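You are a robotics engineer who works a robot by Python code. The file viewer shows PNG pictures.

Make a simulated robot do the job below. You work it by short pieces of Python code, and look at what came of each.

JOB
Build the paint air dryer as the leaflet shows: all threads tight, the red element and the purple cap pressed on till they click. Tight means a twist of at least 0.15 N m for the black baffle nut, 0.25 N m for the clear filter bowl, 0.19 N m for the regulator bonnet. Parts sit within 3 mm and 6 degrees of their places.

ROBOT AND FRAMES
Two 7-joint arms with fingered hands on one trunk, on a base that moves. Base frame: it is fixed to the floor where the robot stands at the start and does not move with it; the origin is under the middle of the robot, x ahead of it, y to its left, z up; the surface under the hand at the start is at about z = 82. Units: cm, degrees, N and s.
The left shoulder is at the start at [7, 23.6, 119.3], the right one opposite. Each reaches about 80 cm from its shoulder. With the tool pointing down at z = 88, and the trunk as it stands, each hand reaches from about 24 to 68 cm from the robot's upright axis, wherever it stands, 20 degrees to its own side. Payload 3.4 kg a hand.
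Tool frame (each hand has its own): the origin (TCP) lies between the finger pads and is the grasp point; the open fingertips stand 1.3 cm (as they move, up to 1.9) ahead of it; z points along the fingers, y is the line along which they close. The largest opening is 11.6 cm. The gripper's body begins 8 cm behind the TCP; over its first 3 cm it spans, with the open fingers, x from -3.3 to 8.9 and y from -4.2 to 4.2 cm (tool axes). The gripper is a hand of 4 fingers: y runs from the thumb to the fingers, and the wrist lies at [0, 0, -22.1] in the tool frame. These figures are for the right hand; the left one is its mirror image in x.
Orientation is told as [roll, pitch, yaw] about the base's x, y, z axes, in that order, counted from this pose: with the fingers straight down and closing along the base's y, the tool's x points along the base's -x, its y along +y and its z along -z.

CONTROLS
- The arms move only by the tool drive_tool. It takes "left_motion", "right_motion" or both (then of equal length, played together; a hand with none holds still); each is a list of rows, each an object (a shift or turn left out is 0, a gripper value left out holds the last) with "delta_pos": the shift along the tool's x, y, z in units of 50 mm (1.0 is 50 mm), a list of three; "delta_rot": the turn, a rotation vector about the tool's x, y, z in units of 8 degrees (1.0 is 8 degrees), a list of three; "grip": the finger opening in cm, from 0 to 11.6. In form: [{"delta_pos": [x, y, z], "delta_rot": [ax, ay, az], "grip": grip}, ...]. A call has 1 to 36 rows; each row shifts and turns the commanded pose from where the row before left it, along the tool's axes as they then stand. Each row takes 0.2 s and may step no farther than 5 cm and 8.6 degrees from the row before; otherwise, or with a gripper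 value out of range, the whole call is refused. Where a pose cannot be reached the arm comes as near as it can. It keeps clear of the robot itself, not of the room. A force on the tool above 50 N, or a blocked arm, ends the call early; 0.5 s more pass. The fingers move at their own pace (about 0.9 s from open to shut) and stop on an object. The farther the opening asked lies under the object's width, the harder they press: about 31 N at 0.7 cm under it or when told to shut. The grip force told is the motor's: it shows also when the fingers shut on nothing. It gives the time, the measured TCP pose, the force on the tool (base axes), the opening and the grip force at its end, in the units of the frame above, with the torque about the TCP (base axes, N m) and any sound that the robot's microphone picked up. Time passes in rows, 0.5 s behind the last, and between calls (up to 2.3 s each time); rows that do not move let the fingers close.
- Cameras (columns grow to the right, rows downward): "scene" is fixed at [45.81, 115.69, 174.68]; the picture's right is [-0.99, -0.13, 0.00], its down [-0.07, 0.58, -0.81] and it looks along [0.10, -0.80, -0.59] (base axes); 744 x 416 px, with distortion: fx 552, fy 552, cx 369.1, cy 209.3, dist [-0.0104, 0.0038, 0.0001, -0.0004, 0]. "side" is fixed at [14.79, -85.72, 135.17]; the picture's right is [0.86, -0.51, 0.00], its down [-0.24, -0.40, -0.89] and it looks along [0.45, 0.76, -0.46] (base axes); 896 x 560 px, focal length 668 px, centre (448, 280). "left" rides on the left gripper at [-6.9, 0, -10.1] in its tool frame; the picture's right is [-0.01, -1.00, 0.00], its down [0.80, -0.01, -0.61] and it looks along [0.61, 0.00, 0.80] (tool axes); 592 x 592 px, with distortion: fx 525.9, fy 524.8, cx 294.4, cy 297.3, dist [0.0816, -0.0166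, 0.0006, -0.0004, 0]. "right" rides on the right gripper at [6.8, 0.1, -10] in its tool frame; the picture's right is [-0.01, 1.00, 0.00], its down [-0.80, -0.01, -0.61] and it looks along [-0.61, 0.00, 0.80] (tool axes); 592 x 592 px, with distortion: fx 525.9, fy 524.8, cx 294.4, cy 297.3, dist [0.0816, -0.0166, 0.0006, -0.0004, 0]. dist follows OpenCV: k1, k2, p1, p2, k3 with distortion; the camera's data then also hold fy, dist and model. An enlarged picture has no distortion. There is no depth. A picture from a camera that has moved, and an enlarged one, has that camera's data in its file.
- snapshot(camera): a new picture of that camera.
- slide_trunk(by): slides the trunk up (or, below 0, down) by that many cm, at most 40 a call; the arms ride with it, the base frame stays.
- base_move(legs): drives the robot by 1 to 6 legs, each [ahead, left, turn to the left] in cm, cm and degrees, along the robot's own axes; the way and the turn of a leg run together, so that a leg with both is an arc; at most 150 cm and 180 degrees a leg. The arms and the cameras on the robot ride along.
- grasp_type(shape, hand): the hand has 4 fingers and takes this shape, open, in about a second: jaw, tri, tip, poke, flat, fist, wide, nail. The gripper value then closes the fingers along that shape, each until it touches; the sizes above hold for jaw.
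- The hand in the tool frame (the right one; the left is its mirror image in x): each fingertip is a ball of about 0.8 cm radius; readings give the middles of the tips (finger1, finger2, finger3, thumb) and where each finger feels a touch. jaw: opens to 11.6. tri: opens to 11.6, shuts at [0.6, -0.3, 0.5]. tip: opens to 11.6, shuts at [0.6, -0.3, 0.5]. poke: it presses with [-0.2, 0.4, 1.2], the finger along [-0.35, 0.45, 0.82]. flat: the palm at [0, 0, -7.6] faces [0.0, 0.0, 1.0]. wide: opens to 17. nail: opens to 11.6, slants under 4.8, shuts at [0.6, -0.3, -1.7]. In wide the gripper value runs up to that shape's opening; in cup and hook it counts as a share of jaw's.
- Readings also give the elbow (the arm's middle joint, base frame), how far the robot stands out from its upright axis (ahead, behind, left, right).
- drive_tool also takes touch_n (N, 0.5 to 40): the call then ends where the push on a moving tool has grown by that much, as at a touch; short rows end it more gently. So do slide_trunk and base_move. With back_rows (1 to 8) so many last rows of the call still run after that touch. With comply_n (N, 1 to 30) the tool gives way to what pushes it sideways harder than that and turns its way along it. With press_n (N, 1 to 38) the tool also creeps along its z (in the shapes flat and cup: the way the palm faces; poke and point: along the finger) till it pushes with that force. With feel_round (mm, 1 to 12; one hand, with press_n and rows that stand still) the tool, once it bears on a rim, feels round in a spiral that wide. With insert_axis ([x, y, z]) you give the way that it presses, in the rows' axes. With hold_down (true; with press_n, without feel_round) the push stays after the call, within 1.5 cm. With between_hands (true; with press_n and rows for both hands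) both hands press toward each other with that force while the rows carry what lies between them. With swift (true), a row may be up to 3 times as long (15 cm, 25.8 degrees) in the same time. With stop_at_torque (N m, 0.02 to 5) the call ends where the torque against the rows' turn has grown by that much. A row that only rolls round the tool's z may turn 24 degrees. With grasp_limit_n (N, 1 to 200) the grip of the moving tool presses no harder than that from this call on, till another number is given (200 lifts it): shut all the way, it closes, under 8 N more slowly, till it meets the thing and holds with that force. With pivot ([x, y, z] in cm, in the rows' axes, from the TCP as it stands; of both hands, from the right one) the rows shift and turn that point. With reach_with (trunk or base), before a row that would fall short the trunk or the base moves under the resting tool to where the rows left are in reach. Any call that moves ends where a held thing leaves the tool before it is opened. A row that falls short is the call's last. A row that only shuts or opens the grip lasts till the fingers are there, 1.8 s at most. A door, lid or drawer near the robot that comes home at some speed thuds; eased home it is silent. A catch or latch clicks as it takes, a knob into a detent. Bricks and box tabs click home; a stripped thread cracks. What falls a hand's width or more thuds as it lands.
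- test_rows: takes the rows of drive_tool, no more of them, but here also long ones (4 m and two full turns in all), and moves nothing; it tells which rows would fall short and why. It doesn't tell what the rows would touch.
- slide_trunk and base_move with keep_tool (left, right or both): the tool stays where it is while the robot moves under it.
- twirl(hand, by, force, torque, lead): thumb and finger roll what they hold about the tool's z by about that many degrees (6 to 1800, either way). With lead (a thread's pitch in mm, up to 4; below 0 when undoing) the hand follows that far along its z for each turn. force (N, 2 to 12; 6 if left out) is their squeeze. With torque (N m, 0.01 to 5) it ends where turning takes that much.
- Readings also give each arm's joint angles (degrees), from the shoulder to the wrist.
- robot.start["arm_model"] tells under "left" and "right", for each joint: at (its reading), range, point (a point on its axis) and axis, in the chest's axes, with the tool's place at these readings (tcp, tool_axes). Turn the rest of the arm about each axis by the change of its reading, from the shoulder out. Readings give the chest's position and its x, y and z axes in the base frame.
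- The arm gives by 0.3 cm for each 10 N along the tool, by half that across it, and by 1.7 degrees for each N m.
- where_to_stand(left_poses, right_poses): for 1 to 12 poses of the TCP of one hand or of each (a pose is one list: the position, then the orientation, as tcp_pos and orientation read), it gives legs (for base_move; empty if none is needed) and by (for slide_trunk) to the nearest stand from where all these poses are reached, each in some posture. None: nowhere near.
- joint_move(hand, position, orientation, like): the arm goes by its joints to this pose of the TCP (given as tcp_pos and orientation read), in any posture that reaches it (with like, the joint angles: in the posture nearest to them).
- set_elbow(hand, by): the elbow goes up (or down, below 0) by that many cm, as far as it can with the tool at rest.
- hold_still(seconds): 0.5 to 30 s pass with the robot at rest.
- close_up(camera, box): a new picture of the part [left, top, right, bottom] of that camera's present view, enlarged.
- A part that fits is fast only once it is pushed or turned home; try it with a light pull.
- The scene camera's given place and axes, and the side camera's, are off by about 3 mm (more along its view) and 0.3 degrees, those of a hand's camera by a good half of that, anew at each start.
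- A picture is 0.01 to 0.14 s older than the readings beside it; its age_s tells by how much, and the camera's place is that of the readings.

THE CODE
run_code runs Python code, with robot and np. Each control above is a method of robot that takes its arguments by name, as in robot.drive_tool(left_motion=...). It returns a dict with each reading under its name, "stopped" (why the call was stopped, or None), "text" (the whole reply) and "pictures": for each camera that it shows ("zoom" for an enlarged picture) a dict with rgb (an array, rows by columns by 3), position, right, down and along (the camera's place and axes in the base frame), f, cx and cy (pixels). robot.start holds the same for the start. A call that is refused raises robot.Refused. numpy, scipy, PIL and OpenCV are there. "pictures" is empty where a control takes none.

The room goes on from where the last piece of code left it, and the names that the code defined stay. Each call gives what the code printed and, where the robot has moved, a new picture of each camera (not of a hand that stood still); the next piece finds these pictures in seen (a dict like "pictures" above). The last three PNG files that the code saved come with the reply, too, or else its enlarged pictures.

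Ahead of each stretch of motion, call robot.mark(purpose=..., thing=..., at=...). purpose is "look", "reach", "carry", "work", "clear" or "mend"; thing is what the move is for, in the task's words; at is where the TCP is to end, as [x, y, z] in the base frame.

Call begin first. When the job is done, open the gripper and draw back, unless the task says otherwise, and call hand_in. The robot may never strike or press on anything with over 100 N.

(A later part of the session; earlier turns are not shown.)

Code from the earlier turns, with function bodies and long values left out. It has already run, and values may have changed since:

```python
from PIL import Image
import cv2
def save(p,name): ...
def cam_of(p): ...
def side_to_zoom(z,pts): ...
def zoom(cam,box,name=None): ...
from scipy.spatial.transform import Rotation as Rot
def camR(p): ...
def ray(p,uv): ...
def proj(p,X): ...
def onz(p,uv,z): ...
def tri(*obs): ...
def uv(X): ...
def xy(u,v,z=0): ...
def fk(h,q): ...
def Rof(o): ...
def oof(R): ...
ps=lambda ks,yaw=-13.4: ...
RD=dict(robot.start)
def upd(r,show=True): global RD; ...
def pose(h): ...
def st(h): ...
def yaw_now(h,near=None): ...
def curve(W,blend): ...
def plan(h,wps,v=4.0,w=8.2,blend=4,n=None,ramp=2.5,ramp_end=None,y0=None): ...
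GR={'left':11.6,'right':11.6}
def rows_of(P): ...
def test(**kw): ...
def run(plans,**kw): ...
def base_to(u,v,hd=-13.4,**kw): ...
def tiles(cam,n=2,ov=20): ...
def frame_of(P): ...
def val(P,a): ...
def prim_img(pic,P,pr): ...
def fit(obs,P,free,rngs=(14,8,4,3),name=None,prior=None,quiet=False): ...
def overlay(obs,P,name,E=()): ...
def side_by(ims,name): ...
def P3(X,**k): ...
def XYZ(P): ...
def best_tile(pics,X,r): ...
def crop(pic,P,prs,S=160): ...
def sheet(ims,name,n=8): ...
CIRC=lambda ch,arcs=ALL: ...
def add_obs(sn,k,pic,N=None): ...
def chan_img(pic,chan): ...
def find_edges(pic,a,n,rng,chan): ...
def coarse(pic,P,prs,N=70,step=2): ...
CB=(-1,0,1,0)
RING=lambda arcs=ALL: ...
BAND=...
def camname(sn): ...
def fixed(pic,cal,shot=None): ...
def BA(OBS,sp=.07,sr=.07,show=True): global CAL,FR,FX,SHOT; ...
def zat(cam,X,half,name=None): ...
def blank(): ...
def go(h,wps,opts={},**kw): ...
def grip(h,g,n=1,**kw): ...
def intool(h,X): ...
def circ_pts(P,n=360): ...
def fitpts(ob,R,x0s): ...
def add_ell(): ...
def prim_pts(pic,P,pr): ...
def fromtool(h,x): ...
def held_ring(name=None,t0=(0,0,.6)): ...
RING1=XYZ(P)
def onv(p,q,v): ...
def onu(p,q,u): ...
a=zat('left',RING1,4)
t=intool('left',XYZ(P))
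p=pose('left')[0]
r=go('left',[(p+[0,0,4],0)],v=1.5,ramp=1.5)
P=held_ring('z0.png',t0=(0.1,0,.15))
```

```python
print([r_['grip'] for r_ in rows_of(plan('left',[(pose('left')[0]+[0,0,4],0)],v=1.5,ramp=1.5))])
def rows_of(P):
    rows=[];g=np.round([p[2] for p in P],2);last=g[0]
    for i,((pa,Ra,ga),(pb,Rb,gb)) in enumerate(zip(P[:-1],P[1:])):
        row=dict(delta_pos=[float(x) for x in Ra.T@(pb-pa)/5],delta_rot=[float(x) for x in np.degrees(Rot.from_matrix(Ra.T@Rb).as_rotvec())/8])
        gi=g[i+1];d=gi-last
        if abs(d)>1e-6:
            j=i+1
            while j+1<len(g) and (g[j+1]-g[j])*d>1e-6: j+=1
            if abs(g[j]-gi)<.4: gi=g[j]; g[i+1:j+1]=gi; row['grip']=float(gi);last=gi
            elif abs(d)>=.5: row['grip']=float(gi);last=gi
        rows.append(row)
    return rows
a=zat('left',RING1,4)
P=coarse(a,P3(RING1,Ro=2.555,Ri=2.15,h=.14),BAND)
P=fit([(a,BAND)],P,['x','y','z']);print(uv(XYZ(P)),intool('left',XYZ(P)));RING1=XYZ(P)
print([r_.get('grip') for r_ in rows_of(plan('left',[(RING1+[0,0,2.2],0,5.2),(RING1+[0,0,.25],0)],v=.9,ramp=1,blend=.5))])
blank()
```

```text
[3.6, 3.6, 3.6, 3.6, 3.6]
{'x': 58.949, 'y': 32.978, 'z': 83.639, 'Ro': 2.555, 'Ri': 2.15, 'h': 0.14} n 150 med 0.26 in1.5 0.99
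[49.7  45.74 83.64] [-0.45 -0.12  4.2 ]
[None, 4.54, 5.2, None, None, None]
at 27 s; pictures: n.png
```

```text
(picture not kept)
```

```python
T=xy(49.7-.08,45.58-.12,83.9)
robot.mark(purpose="mend",thing="O-ring",at=list(T))
r=go('left',[(T+[0,0,2.0],0,5.2),(T,0)],v=.9,ramp=1,blend=.5)
a=zat('left',RING1,4)
P=fit([(a,BAND)],P3(RING1,Ro=2.555,Ri=2.15,h=.14),['x','y','z']);t=intool('left',XYZ(P));print(uv(XYZ(P)),t)
if 0.1<t[2]<0.45 and abs(t[0])<.15:
    rows=[dict(delta_pos=[0,0,0],grip=3.2),dict(delta_pos=[0,0,0])]+[dict(delta_pos=[0,0,-d/5]) for d in(.15,.3,.4,.4,.3)]
    r=upd(robot.drive_tool(left_motion=rows,grasp_limit_n=3));GR['left']=3.2;st('left');print(RD['left_fingertips'],r.get('left_touch'))
    P=held_ring('z0.png',t0=(0,0,t[2]))
else: blank()
```

```text
left t 29.0 p [58.76 32.8  83.89] uv [49.56 45.52] o [0.2, 0.0, 165.7] F [-0.7, -0.1, -0.4] T [0.04, -0.01, -0.01] open 5.15 0.2 q [82.9, 80.0, -107.8, 116.8, 77.1, -68.4, -51.9] stopped None
   err [-0.04  0.08 -0.01] rows 6
{'x': 58.913, 'y': 33.04, 'z': 83.64, 'Ro': 2.555, 'Ri': 2.15, 'h': 0.14} n 156 med 0.31 in1.5 0.99
[49.65 45.79 83.64] [ 0.09 -0.27  0.25]
left t 31.7 p [58.83 32.65 85.44] uv [49.66 45.39] o [0.2, 0.0, 165.7] F [0.1, -0.2, 0.5] T [0.0, -0.03, 0.03] open 3.14 1.3 q [84.1, 81.2, -106.4, 118.1, 78.3, -70.7, -52.4] stopped None
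[[-1.9, 2.23, 0.41], [1.9, 2.21, 0.44], [1.85, -2.14, 0.4], [-1.85, -2.34, 0.41]] [[-1.7, 1.81, 0.39], [1.53, 1.9, 0.45], [1.69, -1.86, 0.31], None]
{'x': 59.133, 'y': 32.714, 'z': 84.677, 'Ro': 2.555, 'Ri': 2.15, 'h': 0.14, 'sq': 1.008, 'sa': 255.7, 'rx': 0.0, 'ry': 0.0} n 81 med 0.8 in1.5 0.74
ring in tool [ 0.28 -0.14  0.76]
at 32 s; pictures: scene, left, side, z0.png
```

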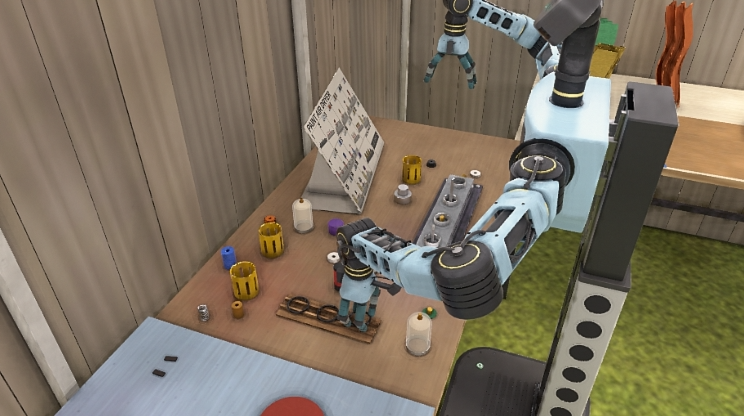

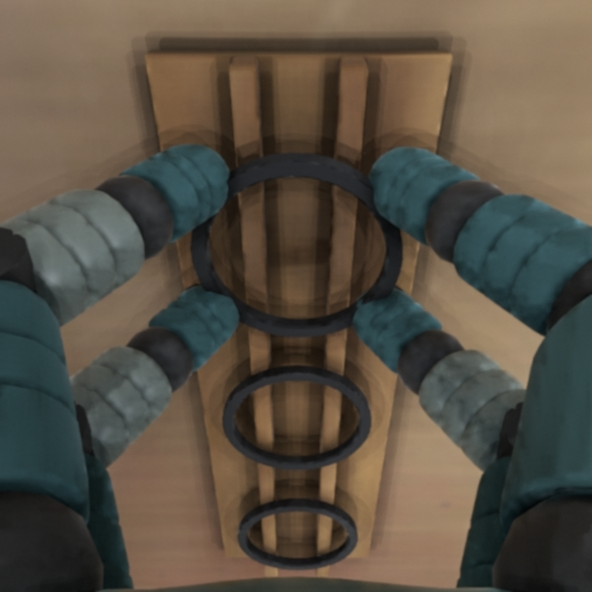

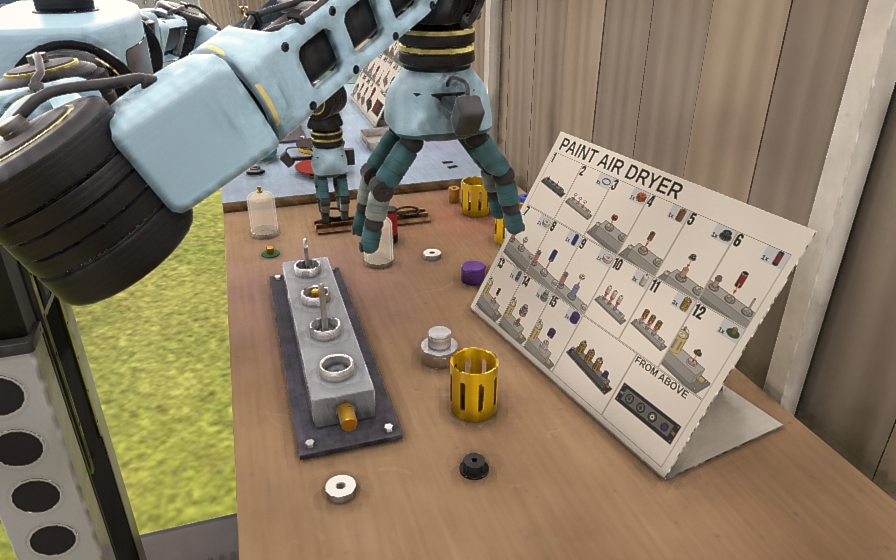

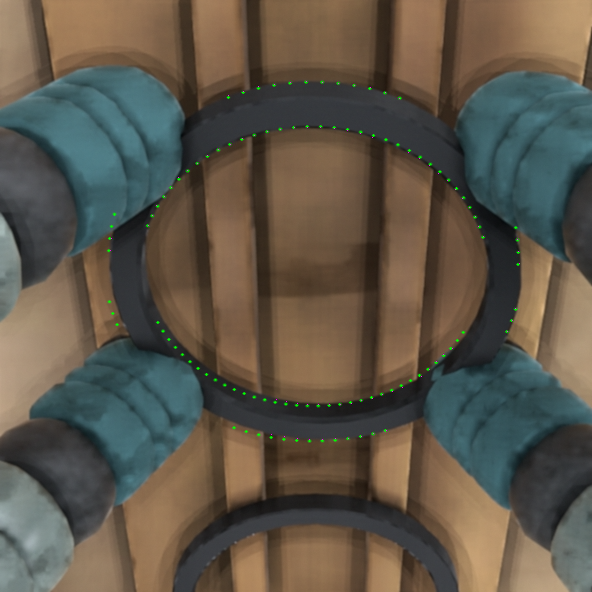

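```python
X=fromtool('left',[0,0,.5]);a=zat('left',X,3.6);b=zat('side',X,3)
BANDH=[(('circ','Ro','h',[(160,203),(95,103),(259,267)]),CB),(('circ','Ro',lambda P:-P['h'],[(-20,22),(78,86),(-86,-77)]),CB),(('circ','Ri','h',[(-30,30),(60,75),(-75,-60)]),(1,0,-1,0)),(('circ','Ri',lambda P:-P['h'],[(150,210),(105,120),(240,255)]),(1,0,-1,0))]
P=P3(X,Ro=2.555,Ri=2.15,h=.14,rx=0,ry=0)
P=fit([(a,BANDH)],P,['x','y','z','rx','ry'],rngs=(18,10,6,3));print(intool('left',XYZ(P)))
overlay([(a,BANDH),(b,BAND)],P,'z0.png')
```

```text
{'x': 59.096, 'y': 32.741, 'z': 84.735, 'Ro': 2.555, 'Ri': 2.15, 'h': 0.14, 'rx': 3.274, 'ry': 0.299} n 75 med 0.45 in1.5 0.92
[ 0.24 -0.16  0.7 ]
at 32 s; pictures: z0.png
```

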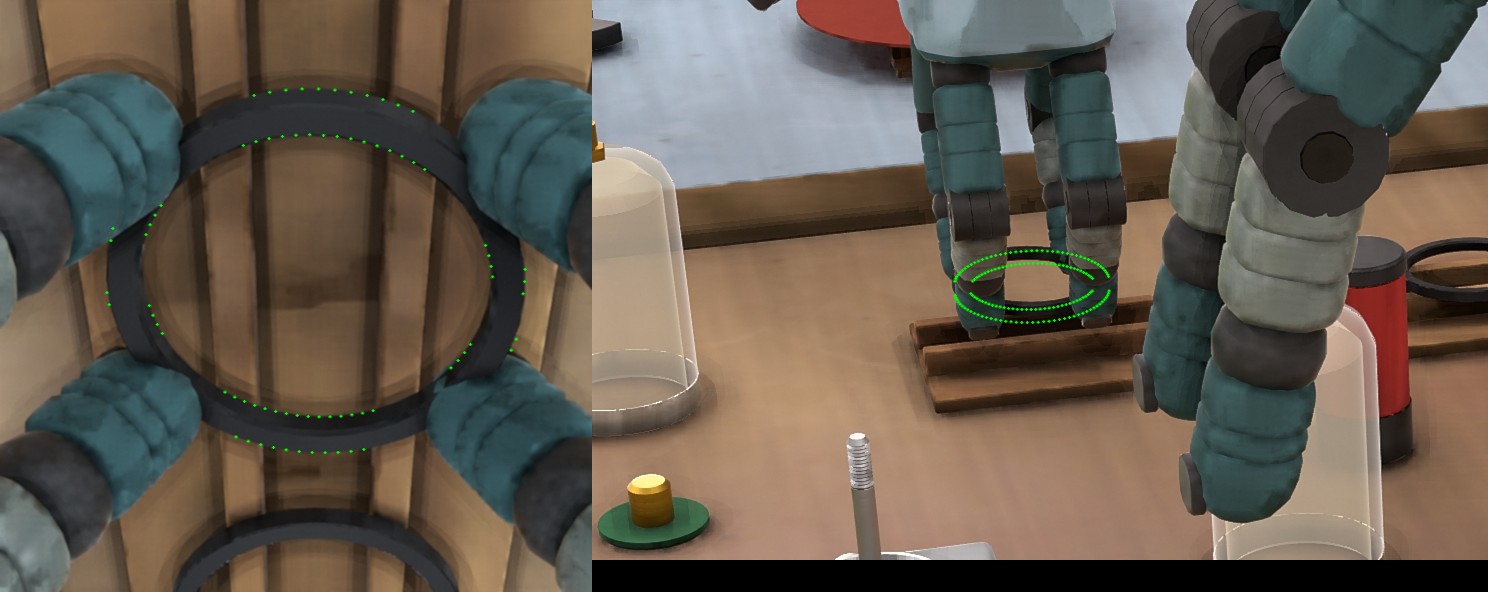

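```python
r=upd(robot.hold_still(seconds=2.0));st('left');print(RD['left_fingertips'],r.get('left_touch'))
a2=zat('left',X,3.6);b2=zat('side',X,3)
side_by([a,a2],'z0.png');side_by([b['rgb'][150:400,300:600],b2['rgb'][150:400,300:600]],'z1.png')
```

```text
left t 33.7 p [58.83 32.66 85.44] uv [49.66 45.4 ] o [0.1, -0.1, 165.7] F [0.7, -0.6, 0.0] T [0.03, -0.02, 0.03] open 3.13 0.4 q [84.1, 81.1, -106.4, 118.1, 78.3, -70.7, -52.4] stopped None
[[-1.89, 2.34, 0.34], [1.84, 2.31, 0.57], [1.89, -2.33, 0.42], [-1.8, -2.44, 0.4]] None
at 34 s; pictures: scene, side, z0.png, z1.png
```

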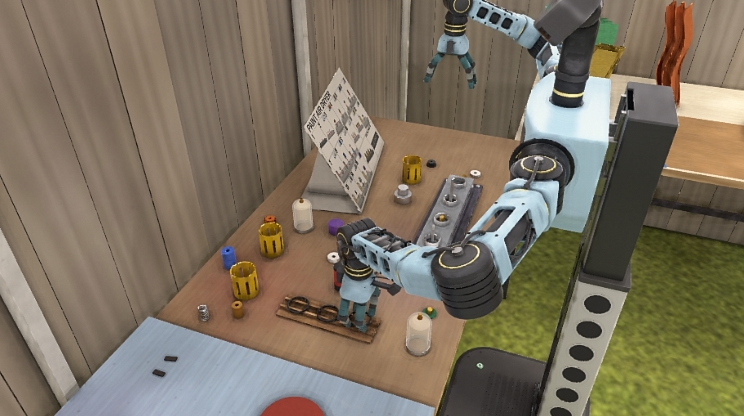

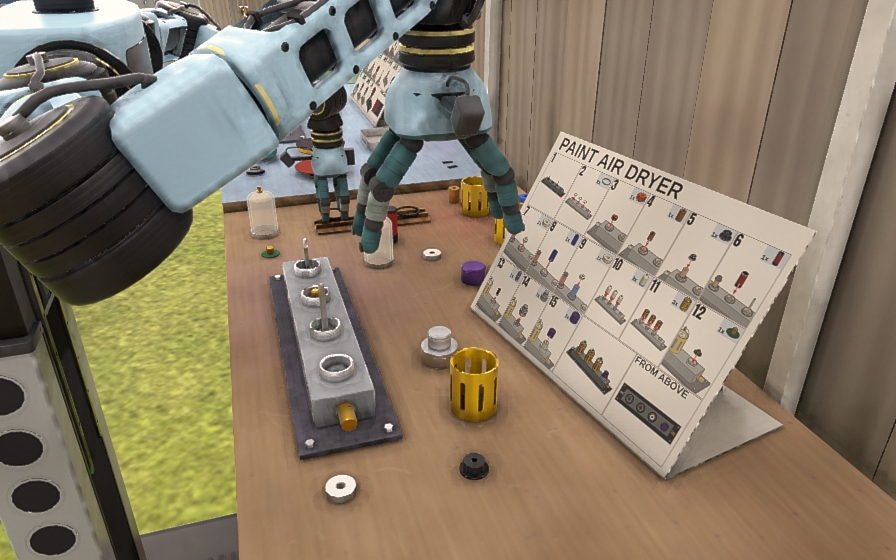

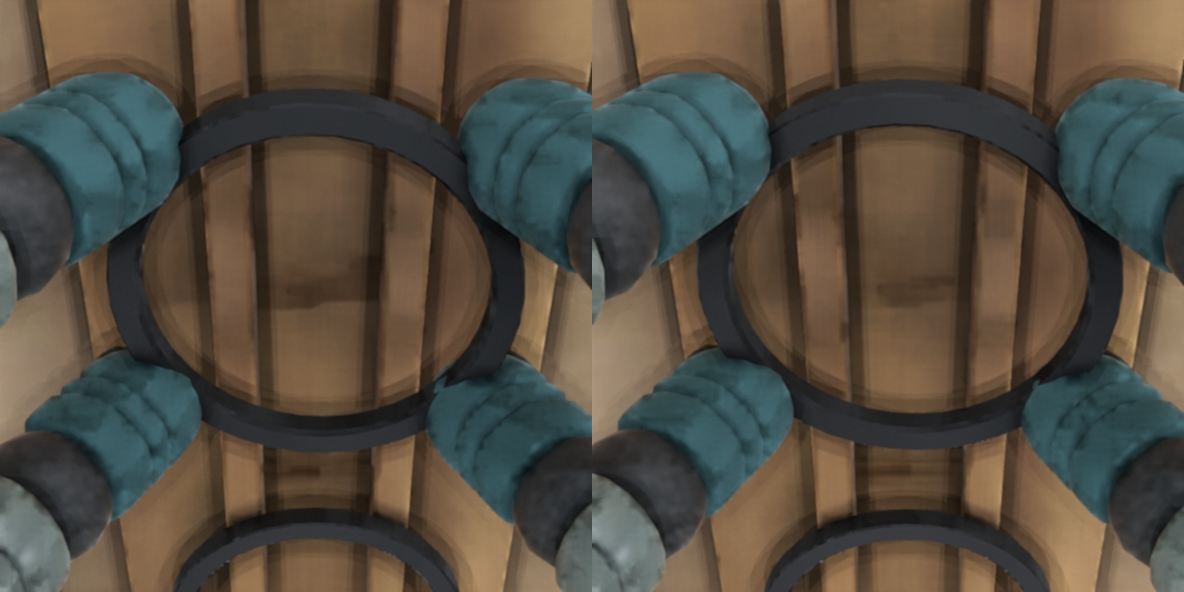

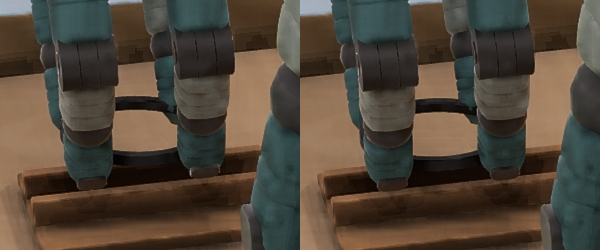

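```python
SIDEB=[(('circ','Ro','h',[(160,203)]),CB),(('circ','Ro',lambda P:-P['h'],[(-20,22)]),CB),(('circ','Ri','h',[(-20,22)]),(1,0,-1,0)),(('circ','Ri',lambda P:-P['h'],[(160,203)]),(1,0,-1,0))]
for aa,bb in((a,b),(a2,b2)):
    P=P3(fromtool('left',[0.1,0,.55]),Ro=2.555,Ri=2.15,h=.14,rx=0,ry=0,sq=1,sa=-14.3)
    P=fit([(aa,BANDH),(bb,SIDEB)],P,['x','y','z','rx','ry','sq'],rngs=(14,10,6,3));print(intool('left',XYZ(P)))
    P=fit([(aa,BANDH)],P,['x','y','z','rx','sq'],rngs=(6,3));print(intool('left',XYZ(P)))
overlay([(a2,BANDH),(b2,BAND)],P,'z0.png')
```

```text
{'x': 58.985, 'y': 32.798, 'z': 84.952, 'Ro': 2.555, 'Ri': 2.15, 'h': 0.14, 'rx': 3.898, 'ry': 1.887, 'sq': 1.0, 'sa': -14.3} n 101 med 0.43 in1.5 0.86
[ 0.12 -0.17  0.49]
{'x': 59.108, 'y': 32.739, 'z': 84.737, 'Ro': 2.555, 'Ri': 2.15, 'h': 0.14, 'rx': 3.465, 'ry': 1.887, 'sq': 1.019, 'sa': -14.3} n 74 med 0.35 in1.5 0.95
[ 0.25 -0.15  0.7 ]
{'x': 58.95, 'y': 32.805, 'z': 84.834, 'Ro': 2.555, 'Ri': 2.15, 'h': 0.14, 'rx': 3.985, 'ry': -0.687, 'sq': 0.993, 'sa': -14.3} n 114 med 0.53 in1.5 0.85
[ 0.08 -0.17  0.61]
{'x': 58.908, 'y': 32.814, 'z': 84.901, 'Ro': 2.555, 'Ri': 2.15, 'h': 0.14, 'rx': 3.48, 'ry': -0.687, 'sq': 0.985, 'sa': -14.3} n 74 med 0.43 in1.5 0.95
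[ 0.04 -0.17  0.54]
at 34 s; pictures: z0.png
```

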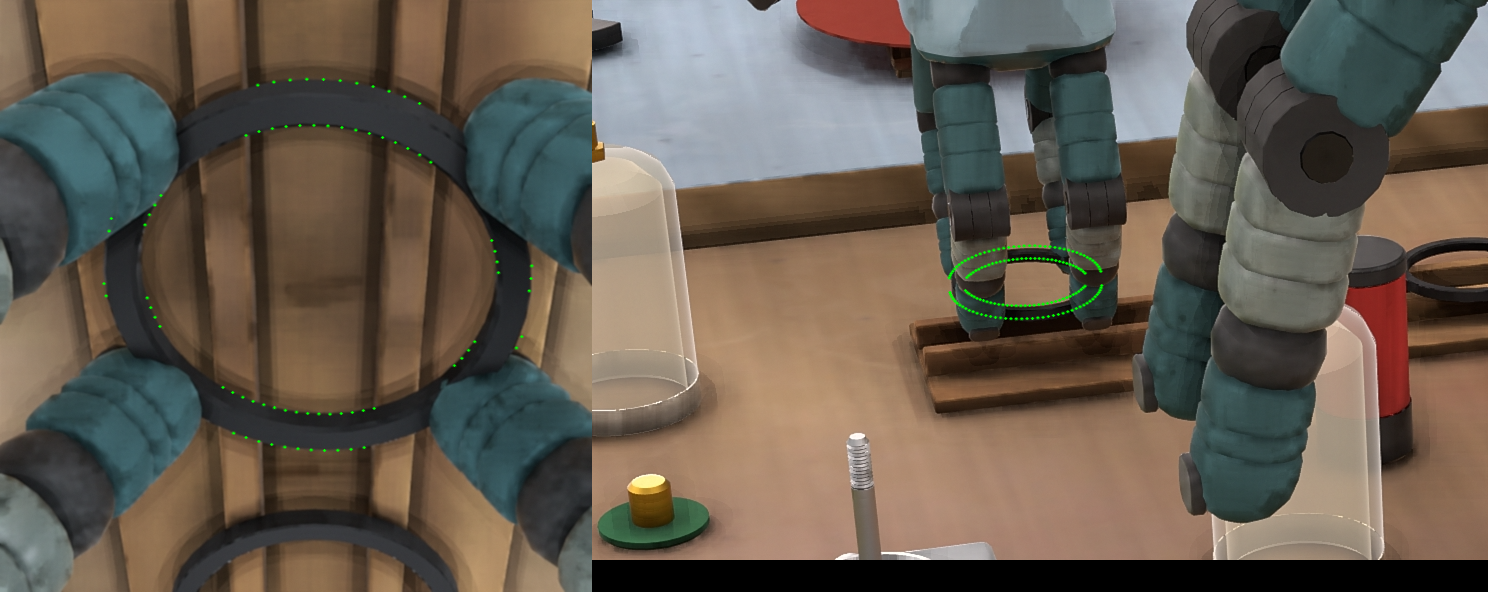

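```python
def held_ring(name=None,t0=(0,0,.3),two=True,free=('x','y','z','rx','ry')):
    X=fromtool('left',t0);a=zat('left',X,3.6);b=zat('side',X,3)
    P=P3(X,Ro=2.555,Ri=2.15,h=.14,rx=0,ry=0);P=coarse(a,P,BANDH,N=40)
    P=fit([(a,BANDH)],P,list(free),rngs=(18,10,6,3));print('ring in tool',intool('left',XYZ(P)))
    if name: overlay([(a,BANDH),(b,BAND)],P,name)
    return P
T=xy(49.66-.08,45.53-.1,83.68)
robot.mark(purpose="mend",thing="O-ring",at=list(T))
p,R=pose('left');d=R.T@(T-p)/5
rows=[dict(delta_pos=list(d*.3)),dict(delta_pos=list(d*.35),grip=3.55),dict(delta_pos=list(d*.25)),dict(delta_pos=list(d*.1)),dict(delta_pos=[0,0,0]),dict(delta_pos=[0,0,0])]
r=upd(robot.drive_tool(left_motion=rows));GR['left']=3.55;st('left');print(RD['left_fingertips'],r.get('left_touch'),r.get('left_mean force'))
P=held_ring('z0.png',t0=(0,0,0))
```

```text
left t 34.9 p [58.77 32.85 83.87] uv [49.56 45.58] o [0.1, 0.0, 165.6] F [1.0, 0.2, 2.8] T [0.02, 0.01, -0.02] open 3.66 0.0 q [82.2, 80.1, -107.3, 116.7, 76.9, -68.3, -52.1] stopped None
[[-1.91, 2.64, 0.43], [1.9, 2.58, 0.42], [1.87, -2.66, 0.4], [-1.81, -2.57, 0.34]] [[-1.75, 2.63, 1.03], [1.77, 2.48, 1.12], [1.72, -2.59, 1.07], [-2.02, -2.6, 1.11]] [0.95, 0.18, 3.21]
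{'x': 59.149, 'y': 32.76, 'z': 83.149, 'Ro': 2.555, 'Ri': 2.15, 'h': 0.14, 'rx': -0.379, 'ry': -2.807} n 77 med 0.61 in1.5 0.83
ring in tool [ 0.39 -0.01  0.72]
at 35 s; pictures: scene, left, side, z0.png
```

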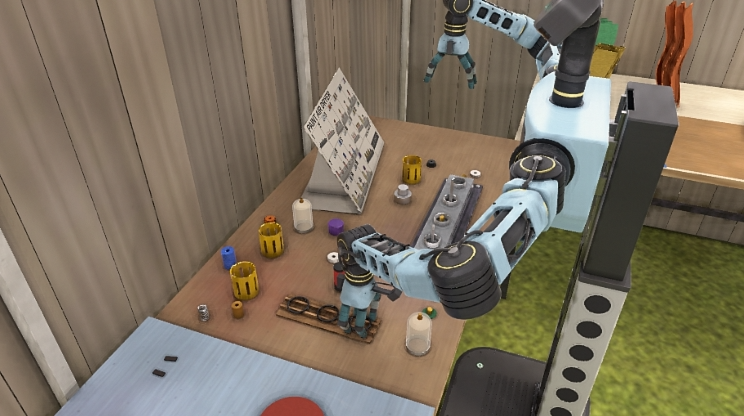

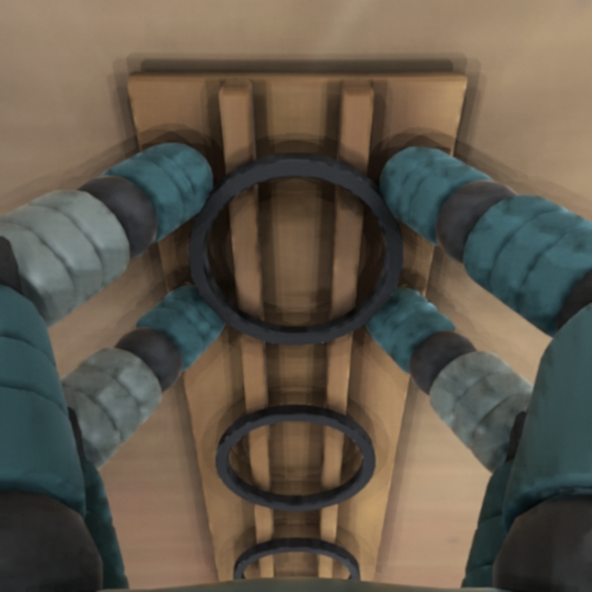

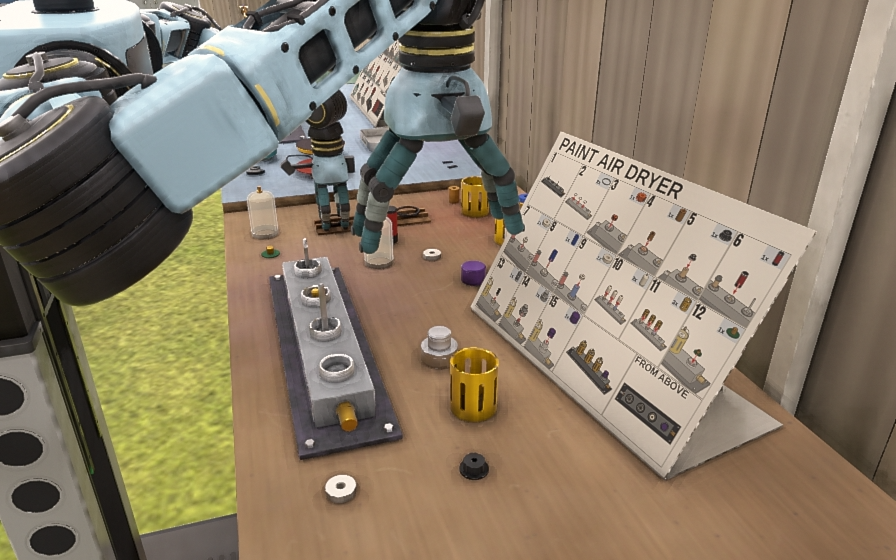

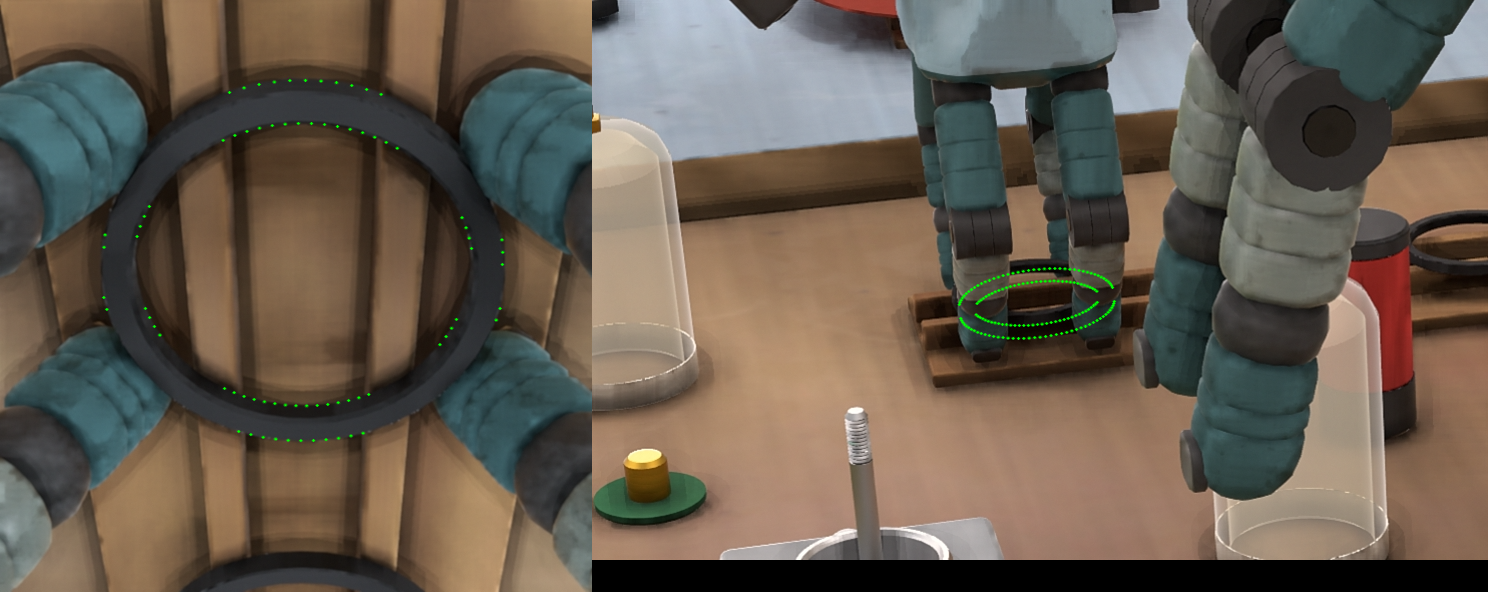

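```python
def sph(pic,C,r):
    d=C-pic['position'];D=np.linalg.norm(d);d=d/D;e1=np.cross(d,[0,0,1.]);e1/=np.linalg.norm(e1);e2=np.cross(d,e1);t=np.linspace(0,2*np.pi,40)[:,None]
    return proj(pic,C-d*r*r/D+r*np.sqrt(1-r*r/D/D)*(np.cos(t)*e1+np.sin(t)*e2))
a=zat('left',fromtool('left',[0,0,.4]),4.2);b=zat('side',fromtool('left',[0,0,.4]),3);c=zat('scene',fromtool('left',[0,0,.4]),3)
ims=[]
for pic in(a,b,c):
    im=cv2.resize(pic['rgb'],None,fx=2,fy=2,interpolation=cv2.INTER_CUBIC)
    for sx in(1,-1):
        for sy in(1,-1):
            for q in sph(pic,fromtool('left',[1.89*sx,2.61*sy,.41]),.8): cv2.circle(im,(int(q[0]*2),int(q[1]*2)),1,(0,255,0),-1)
    ims.append(im)
Image.fromarray(ims[0][100:1050]).save('z0.png');side_by([ims[1][350:850,600:1200],ims[2][150:650,450:1050]],'z1.png')
```

```text
at 35 s; pictures: z0.png, z1.png
```

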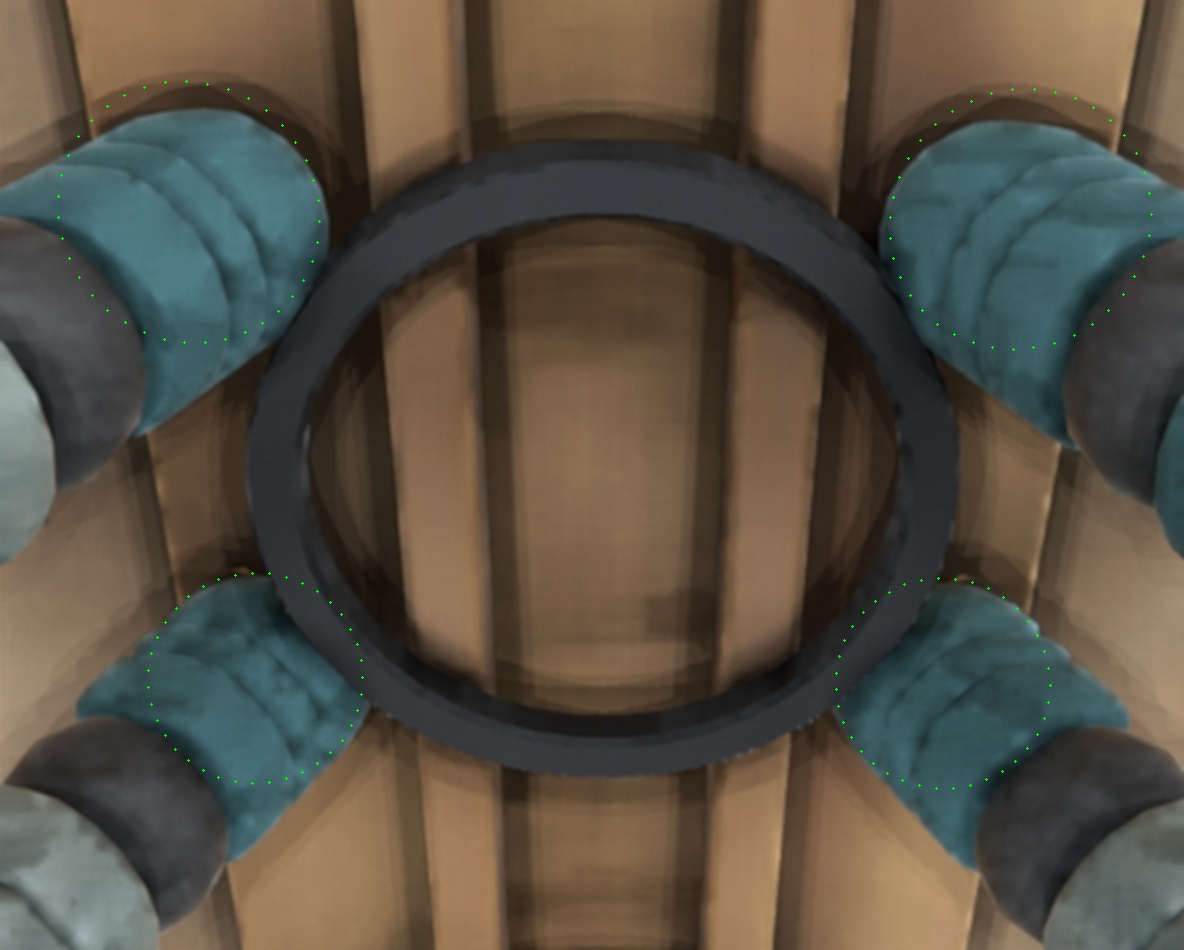

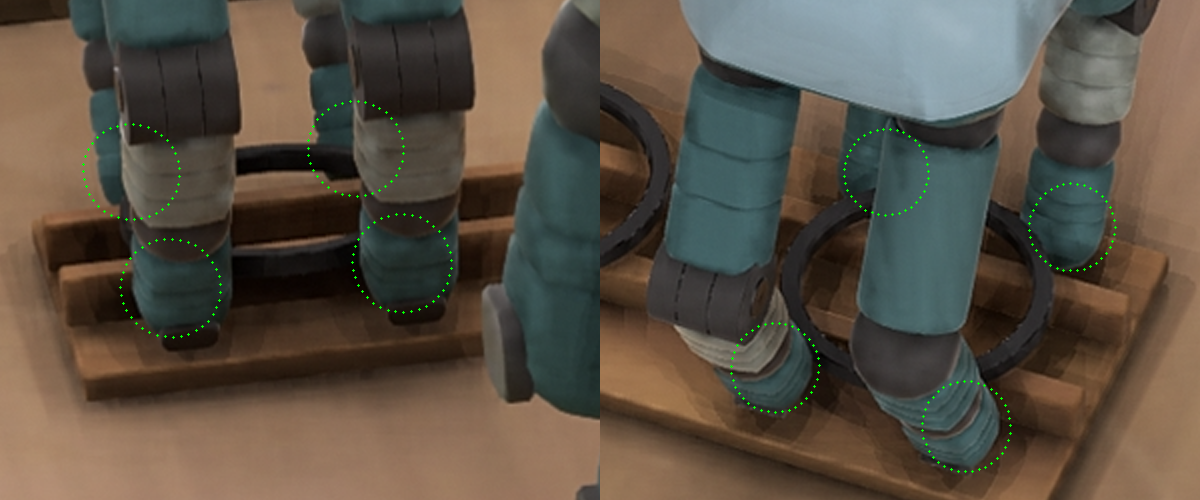

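```python
rows=[dict(delta_pos=[0,0,-.07/5],grip=2.95)]+[dict(delta_pos=[0,0,0])]*5
r=upd(robot.drive_tool(left_motion=rows,grasp_limit_n=5));GR['left']=2.95;st('left');print(RD['left_fingertips'],r.get('left_touch'),r.get('left_mean force'))
def ring2v(name=None,t0=(0,0,.3),sa=None):
    X=fromtool('left',t0);a=zat('left',X,3.6);b=zat('side',X,3)
    P=P3(X,Ro=2.555,Ri=2.15,h=.14,rx=0,ry=0,sq=1,sa=yaw_now('left')+90 if sa is None else sa)
    P=fit([(a,BANDH),(b,SIDEB)],P,['x','y','z','sq'],rngs=(20,12,6),quiet=True)
    P=fit([(a,BANDH),(b,SIDEB)],P,['x','y','z','rx','ry','sq'],rngs=(8,5,3));print('ring in tool',intool('left',XYZ(P)))
    if name: overlay([(a,BANDH),(b,SIDEB)],P,name)
    return P
P=ring2v('z0.png',t0=(0,0,.1))
```

```text
left t 36.6 p [58.69 32.87 83.79] uv [49.47 45.58] o [0.1, 0.0, 165.7] F [1.0, -1.8, 1.7] T [0.02, 0.0, 0.01] open 3.1 5.4 q [82.1, 80.1, -107.3, 116.7, 76.9, -68.2, -52.0] stopped None
[[-1.88, 2.03, 0.44], [1.86, 2.05, 0.37], [1.84, -2.11, 0.45], [-1.78, -2.13, 0.44]] [[-1.76, 1.54, 0.4], [1.77, 1.48, 0.5], [1.74, -1.84, 0.62], [-1.82, -1.52, 0.52]] [-0.05, -0.54, 1.57]
{'x': 58.947, 'y': 32.768, 'z': 83.685, 'Ro': 2.555, 'Ri': 2.15, 'h': 0.14, 'rx': 0.158, 'ry': -0.543, 'sq': 0.831, 'sa': 255.7} n 118 med 0.48 in1.5 0.81
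ring in tool [0.27 0.03 0.1 ]
at 37 s; pictures: scene, left, side, z0.png
```

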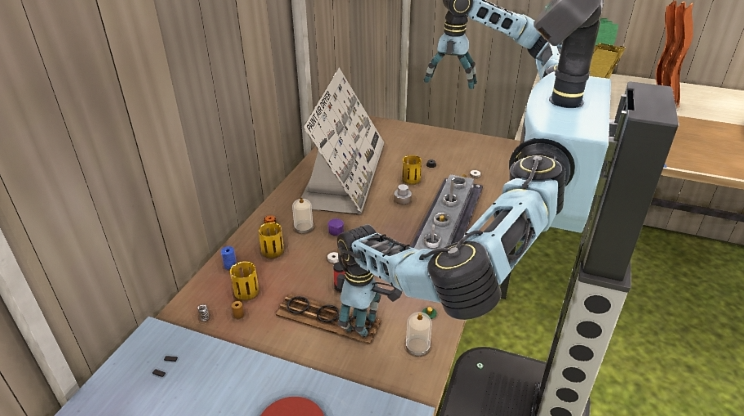

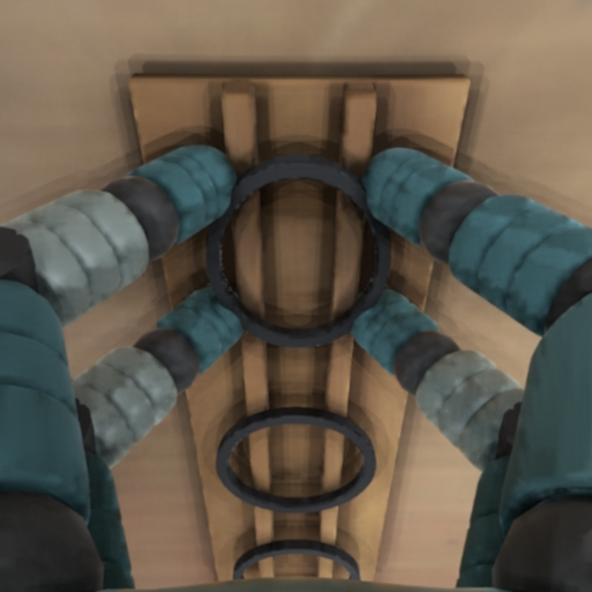

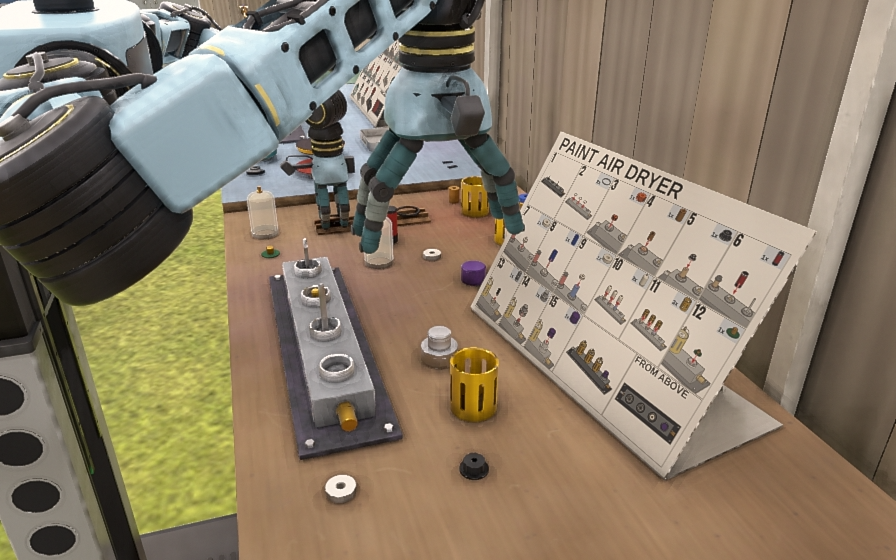

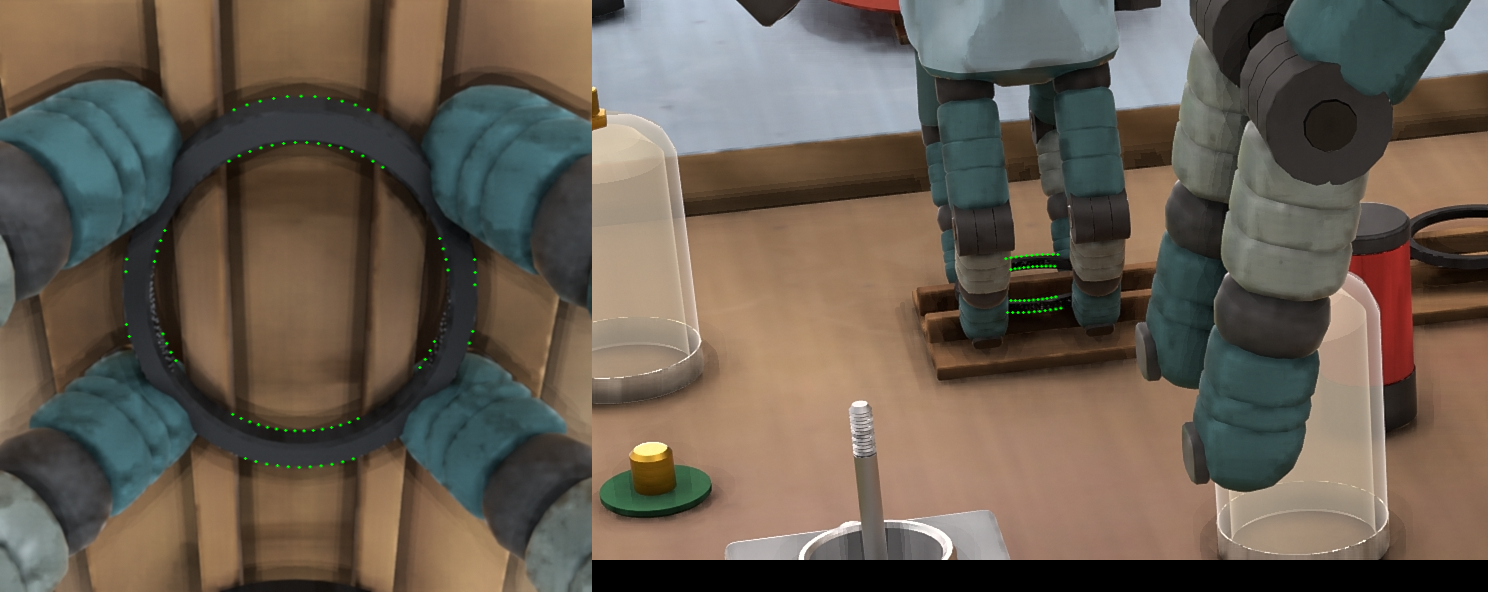

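```python
rows=[dict(delta_pos=[0,0,0],grip=3.3)]+[dict(delta_pos=[0,0,-d/5]) for d in(.2,.3,.4,.5,.5,.4)]
r=upd(robot.drive_tool(left_motion=rows,grasp_limit_n=2));GR['left']=3.3;st('left');print(RD['left_fingertips'],r.get('left_touch'),r.get('left_mean force'))
P=ring2v('z0.png',t0=(0.15,0,.2))
```

```text
left t 38.5 p [58.7  32.66 85.88] uv [49.53 45.37] o [0.2, 0.0, 165.6] F [-0.9, 0.5, 0.4] T [-0.03, 0.01, -0.01] open 3.24 0.0 q [83.8, 81.7, -105.2, 118.6, 78.6, -71.6, -52.6] stopped None
[[-1.9, 2.16, 0.4], [1.87, 2.23, 0.36], [1.92, -2.22, 0.36], [-1.82, -2.16, 0.32]] None None
{'x': 58.812, 'y': 32.766, 'z': 85.766, 'Ro': 2.555, 'Ri': 2.15, 'h': 0.14, 'rx': -0.828, 'ry': -0.106, 'sq': 0.857, 'sa': 255.6} n 116 med 0.73 in1.5 0.82
ring in tool [ 0.08 -0.13  0.11]
at 38 s; pictures: scene, left, side, z0.png
```

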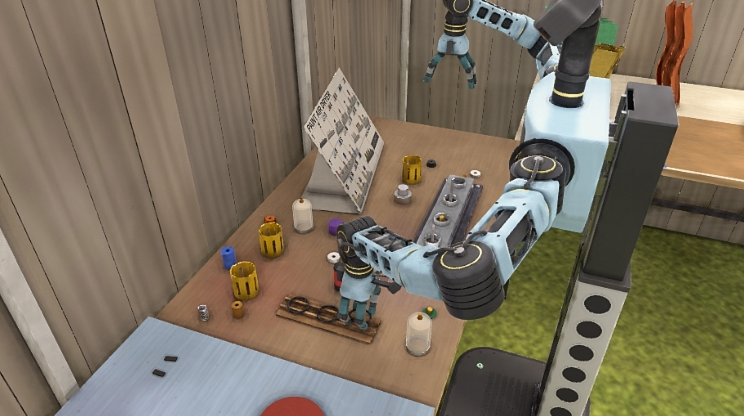

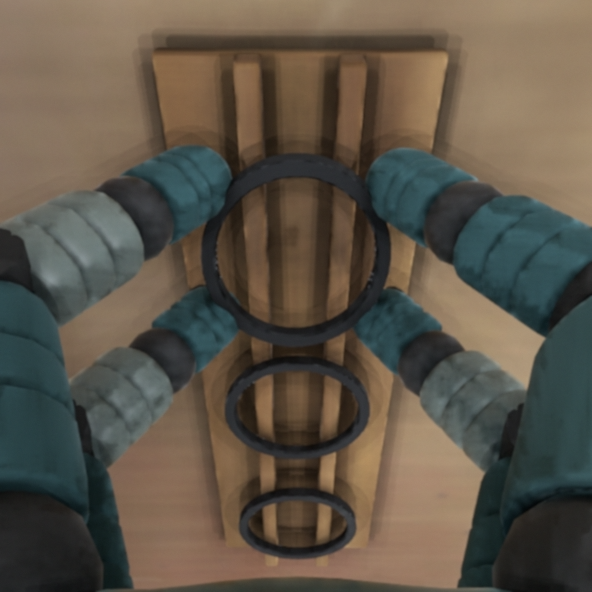

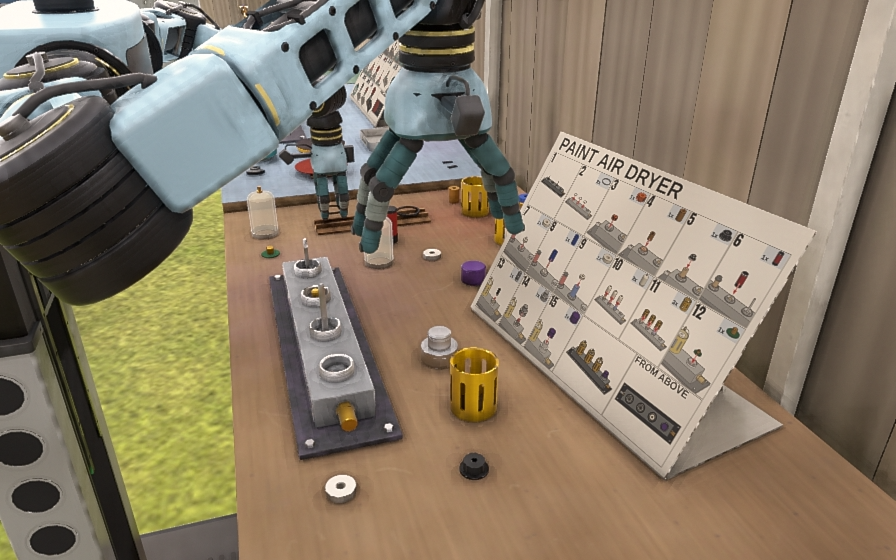

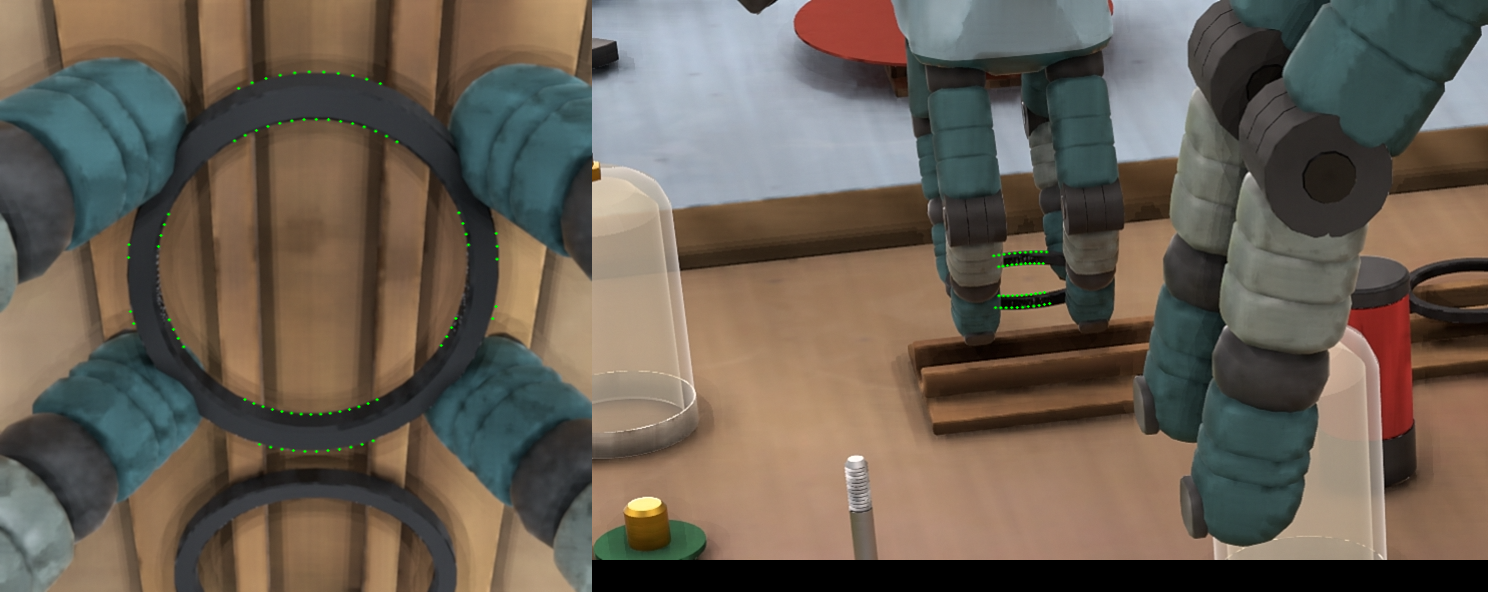

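```python
robot.mark(purpose="carry",thing="O-ring",at=[44.32,6.88,88.3])
p=pose('left')[0]
r=go('left',[(p+[0,0,4.0],0)],v=1.2,ramp=1.5);print(RD['left_fingertips'],r.get('left_touch'))
P=ring2v('z0.png',t0=(0.1,0,.15))
```

```text
left t 39.9 p [58.78 32.85 90.06] uv [49.57 45.58] o [0.2, 0.0, 165.7] F [0.1, -0.3, 0.3] T [0.0, 0.0, 0.02] open 3.24 0.1 q [87.1, 84.2, -101.0, 121.4, 82.4, -78.1, -53.4] stopped None
   err [0.08 0.19 0.18] rows 5
[[-1.9, 2.16, 0.4], [1.87, 2.23, 0.36], [1.92, -2.22, 0.36], [-1.82, -2.16, 0.32]] [[-1.56, 1.73, 0.32], None, None, None]
{'x': 58.805, 'y': 32.907, 'z': 90.236, 'Ro': 2.555, 'Ri': 2.15, 'h': 0.14, 'rx': -0.526, 'ry': 0.345, 'sq': 0.888, 'sa': 255.7} n 75 med 0.3 in1.5 0.72
ring in tool [ 0.01 -0.06 -0.18]
at 40 s; pictures: scene, left, side, z0.png
```

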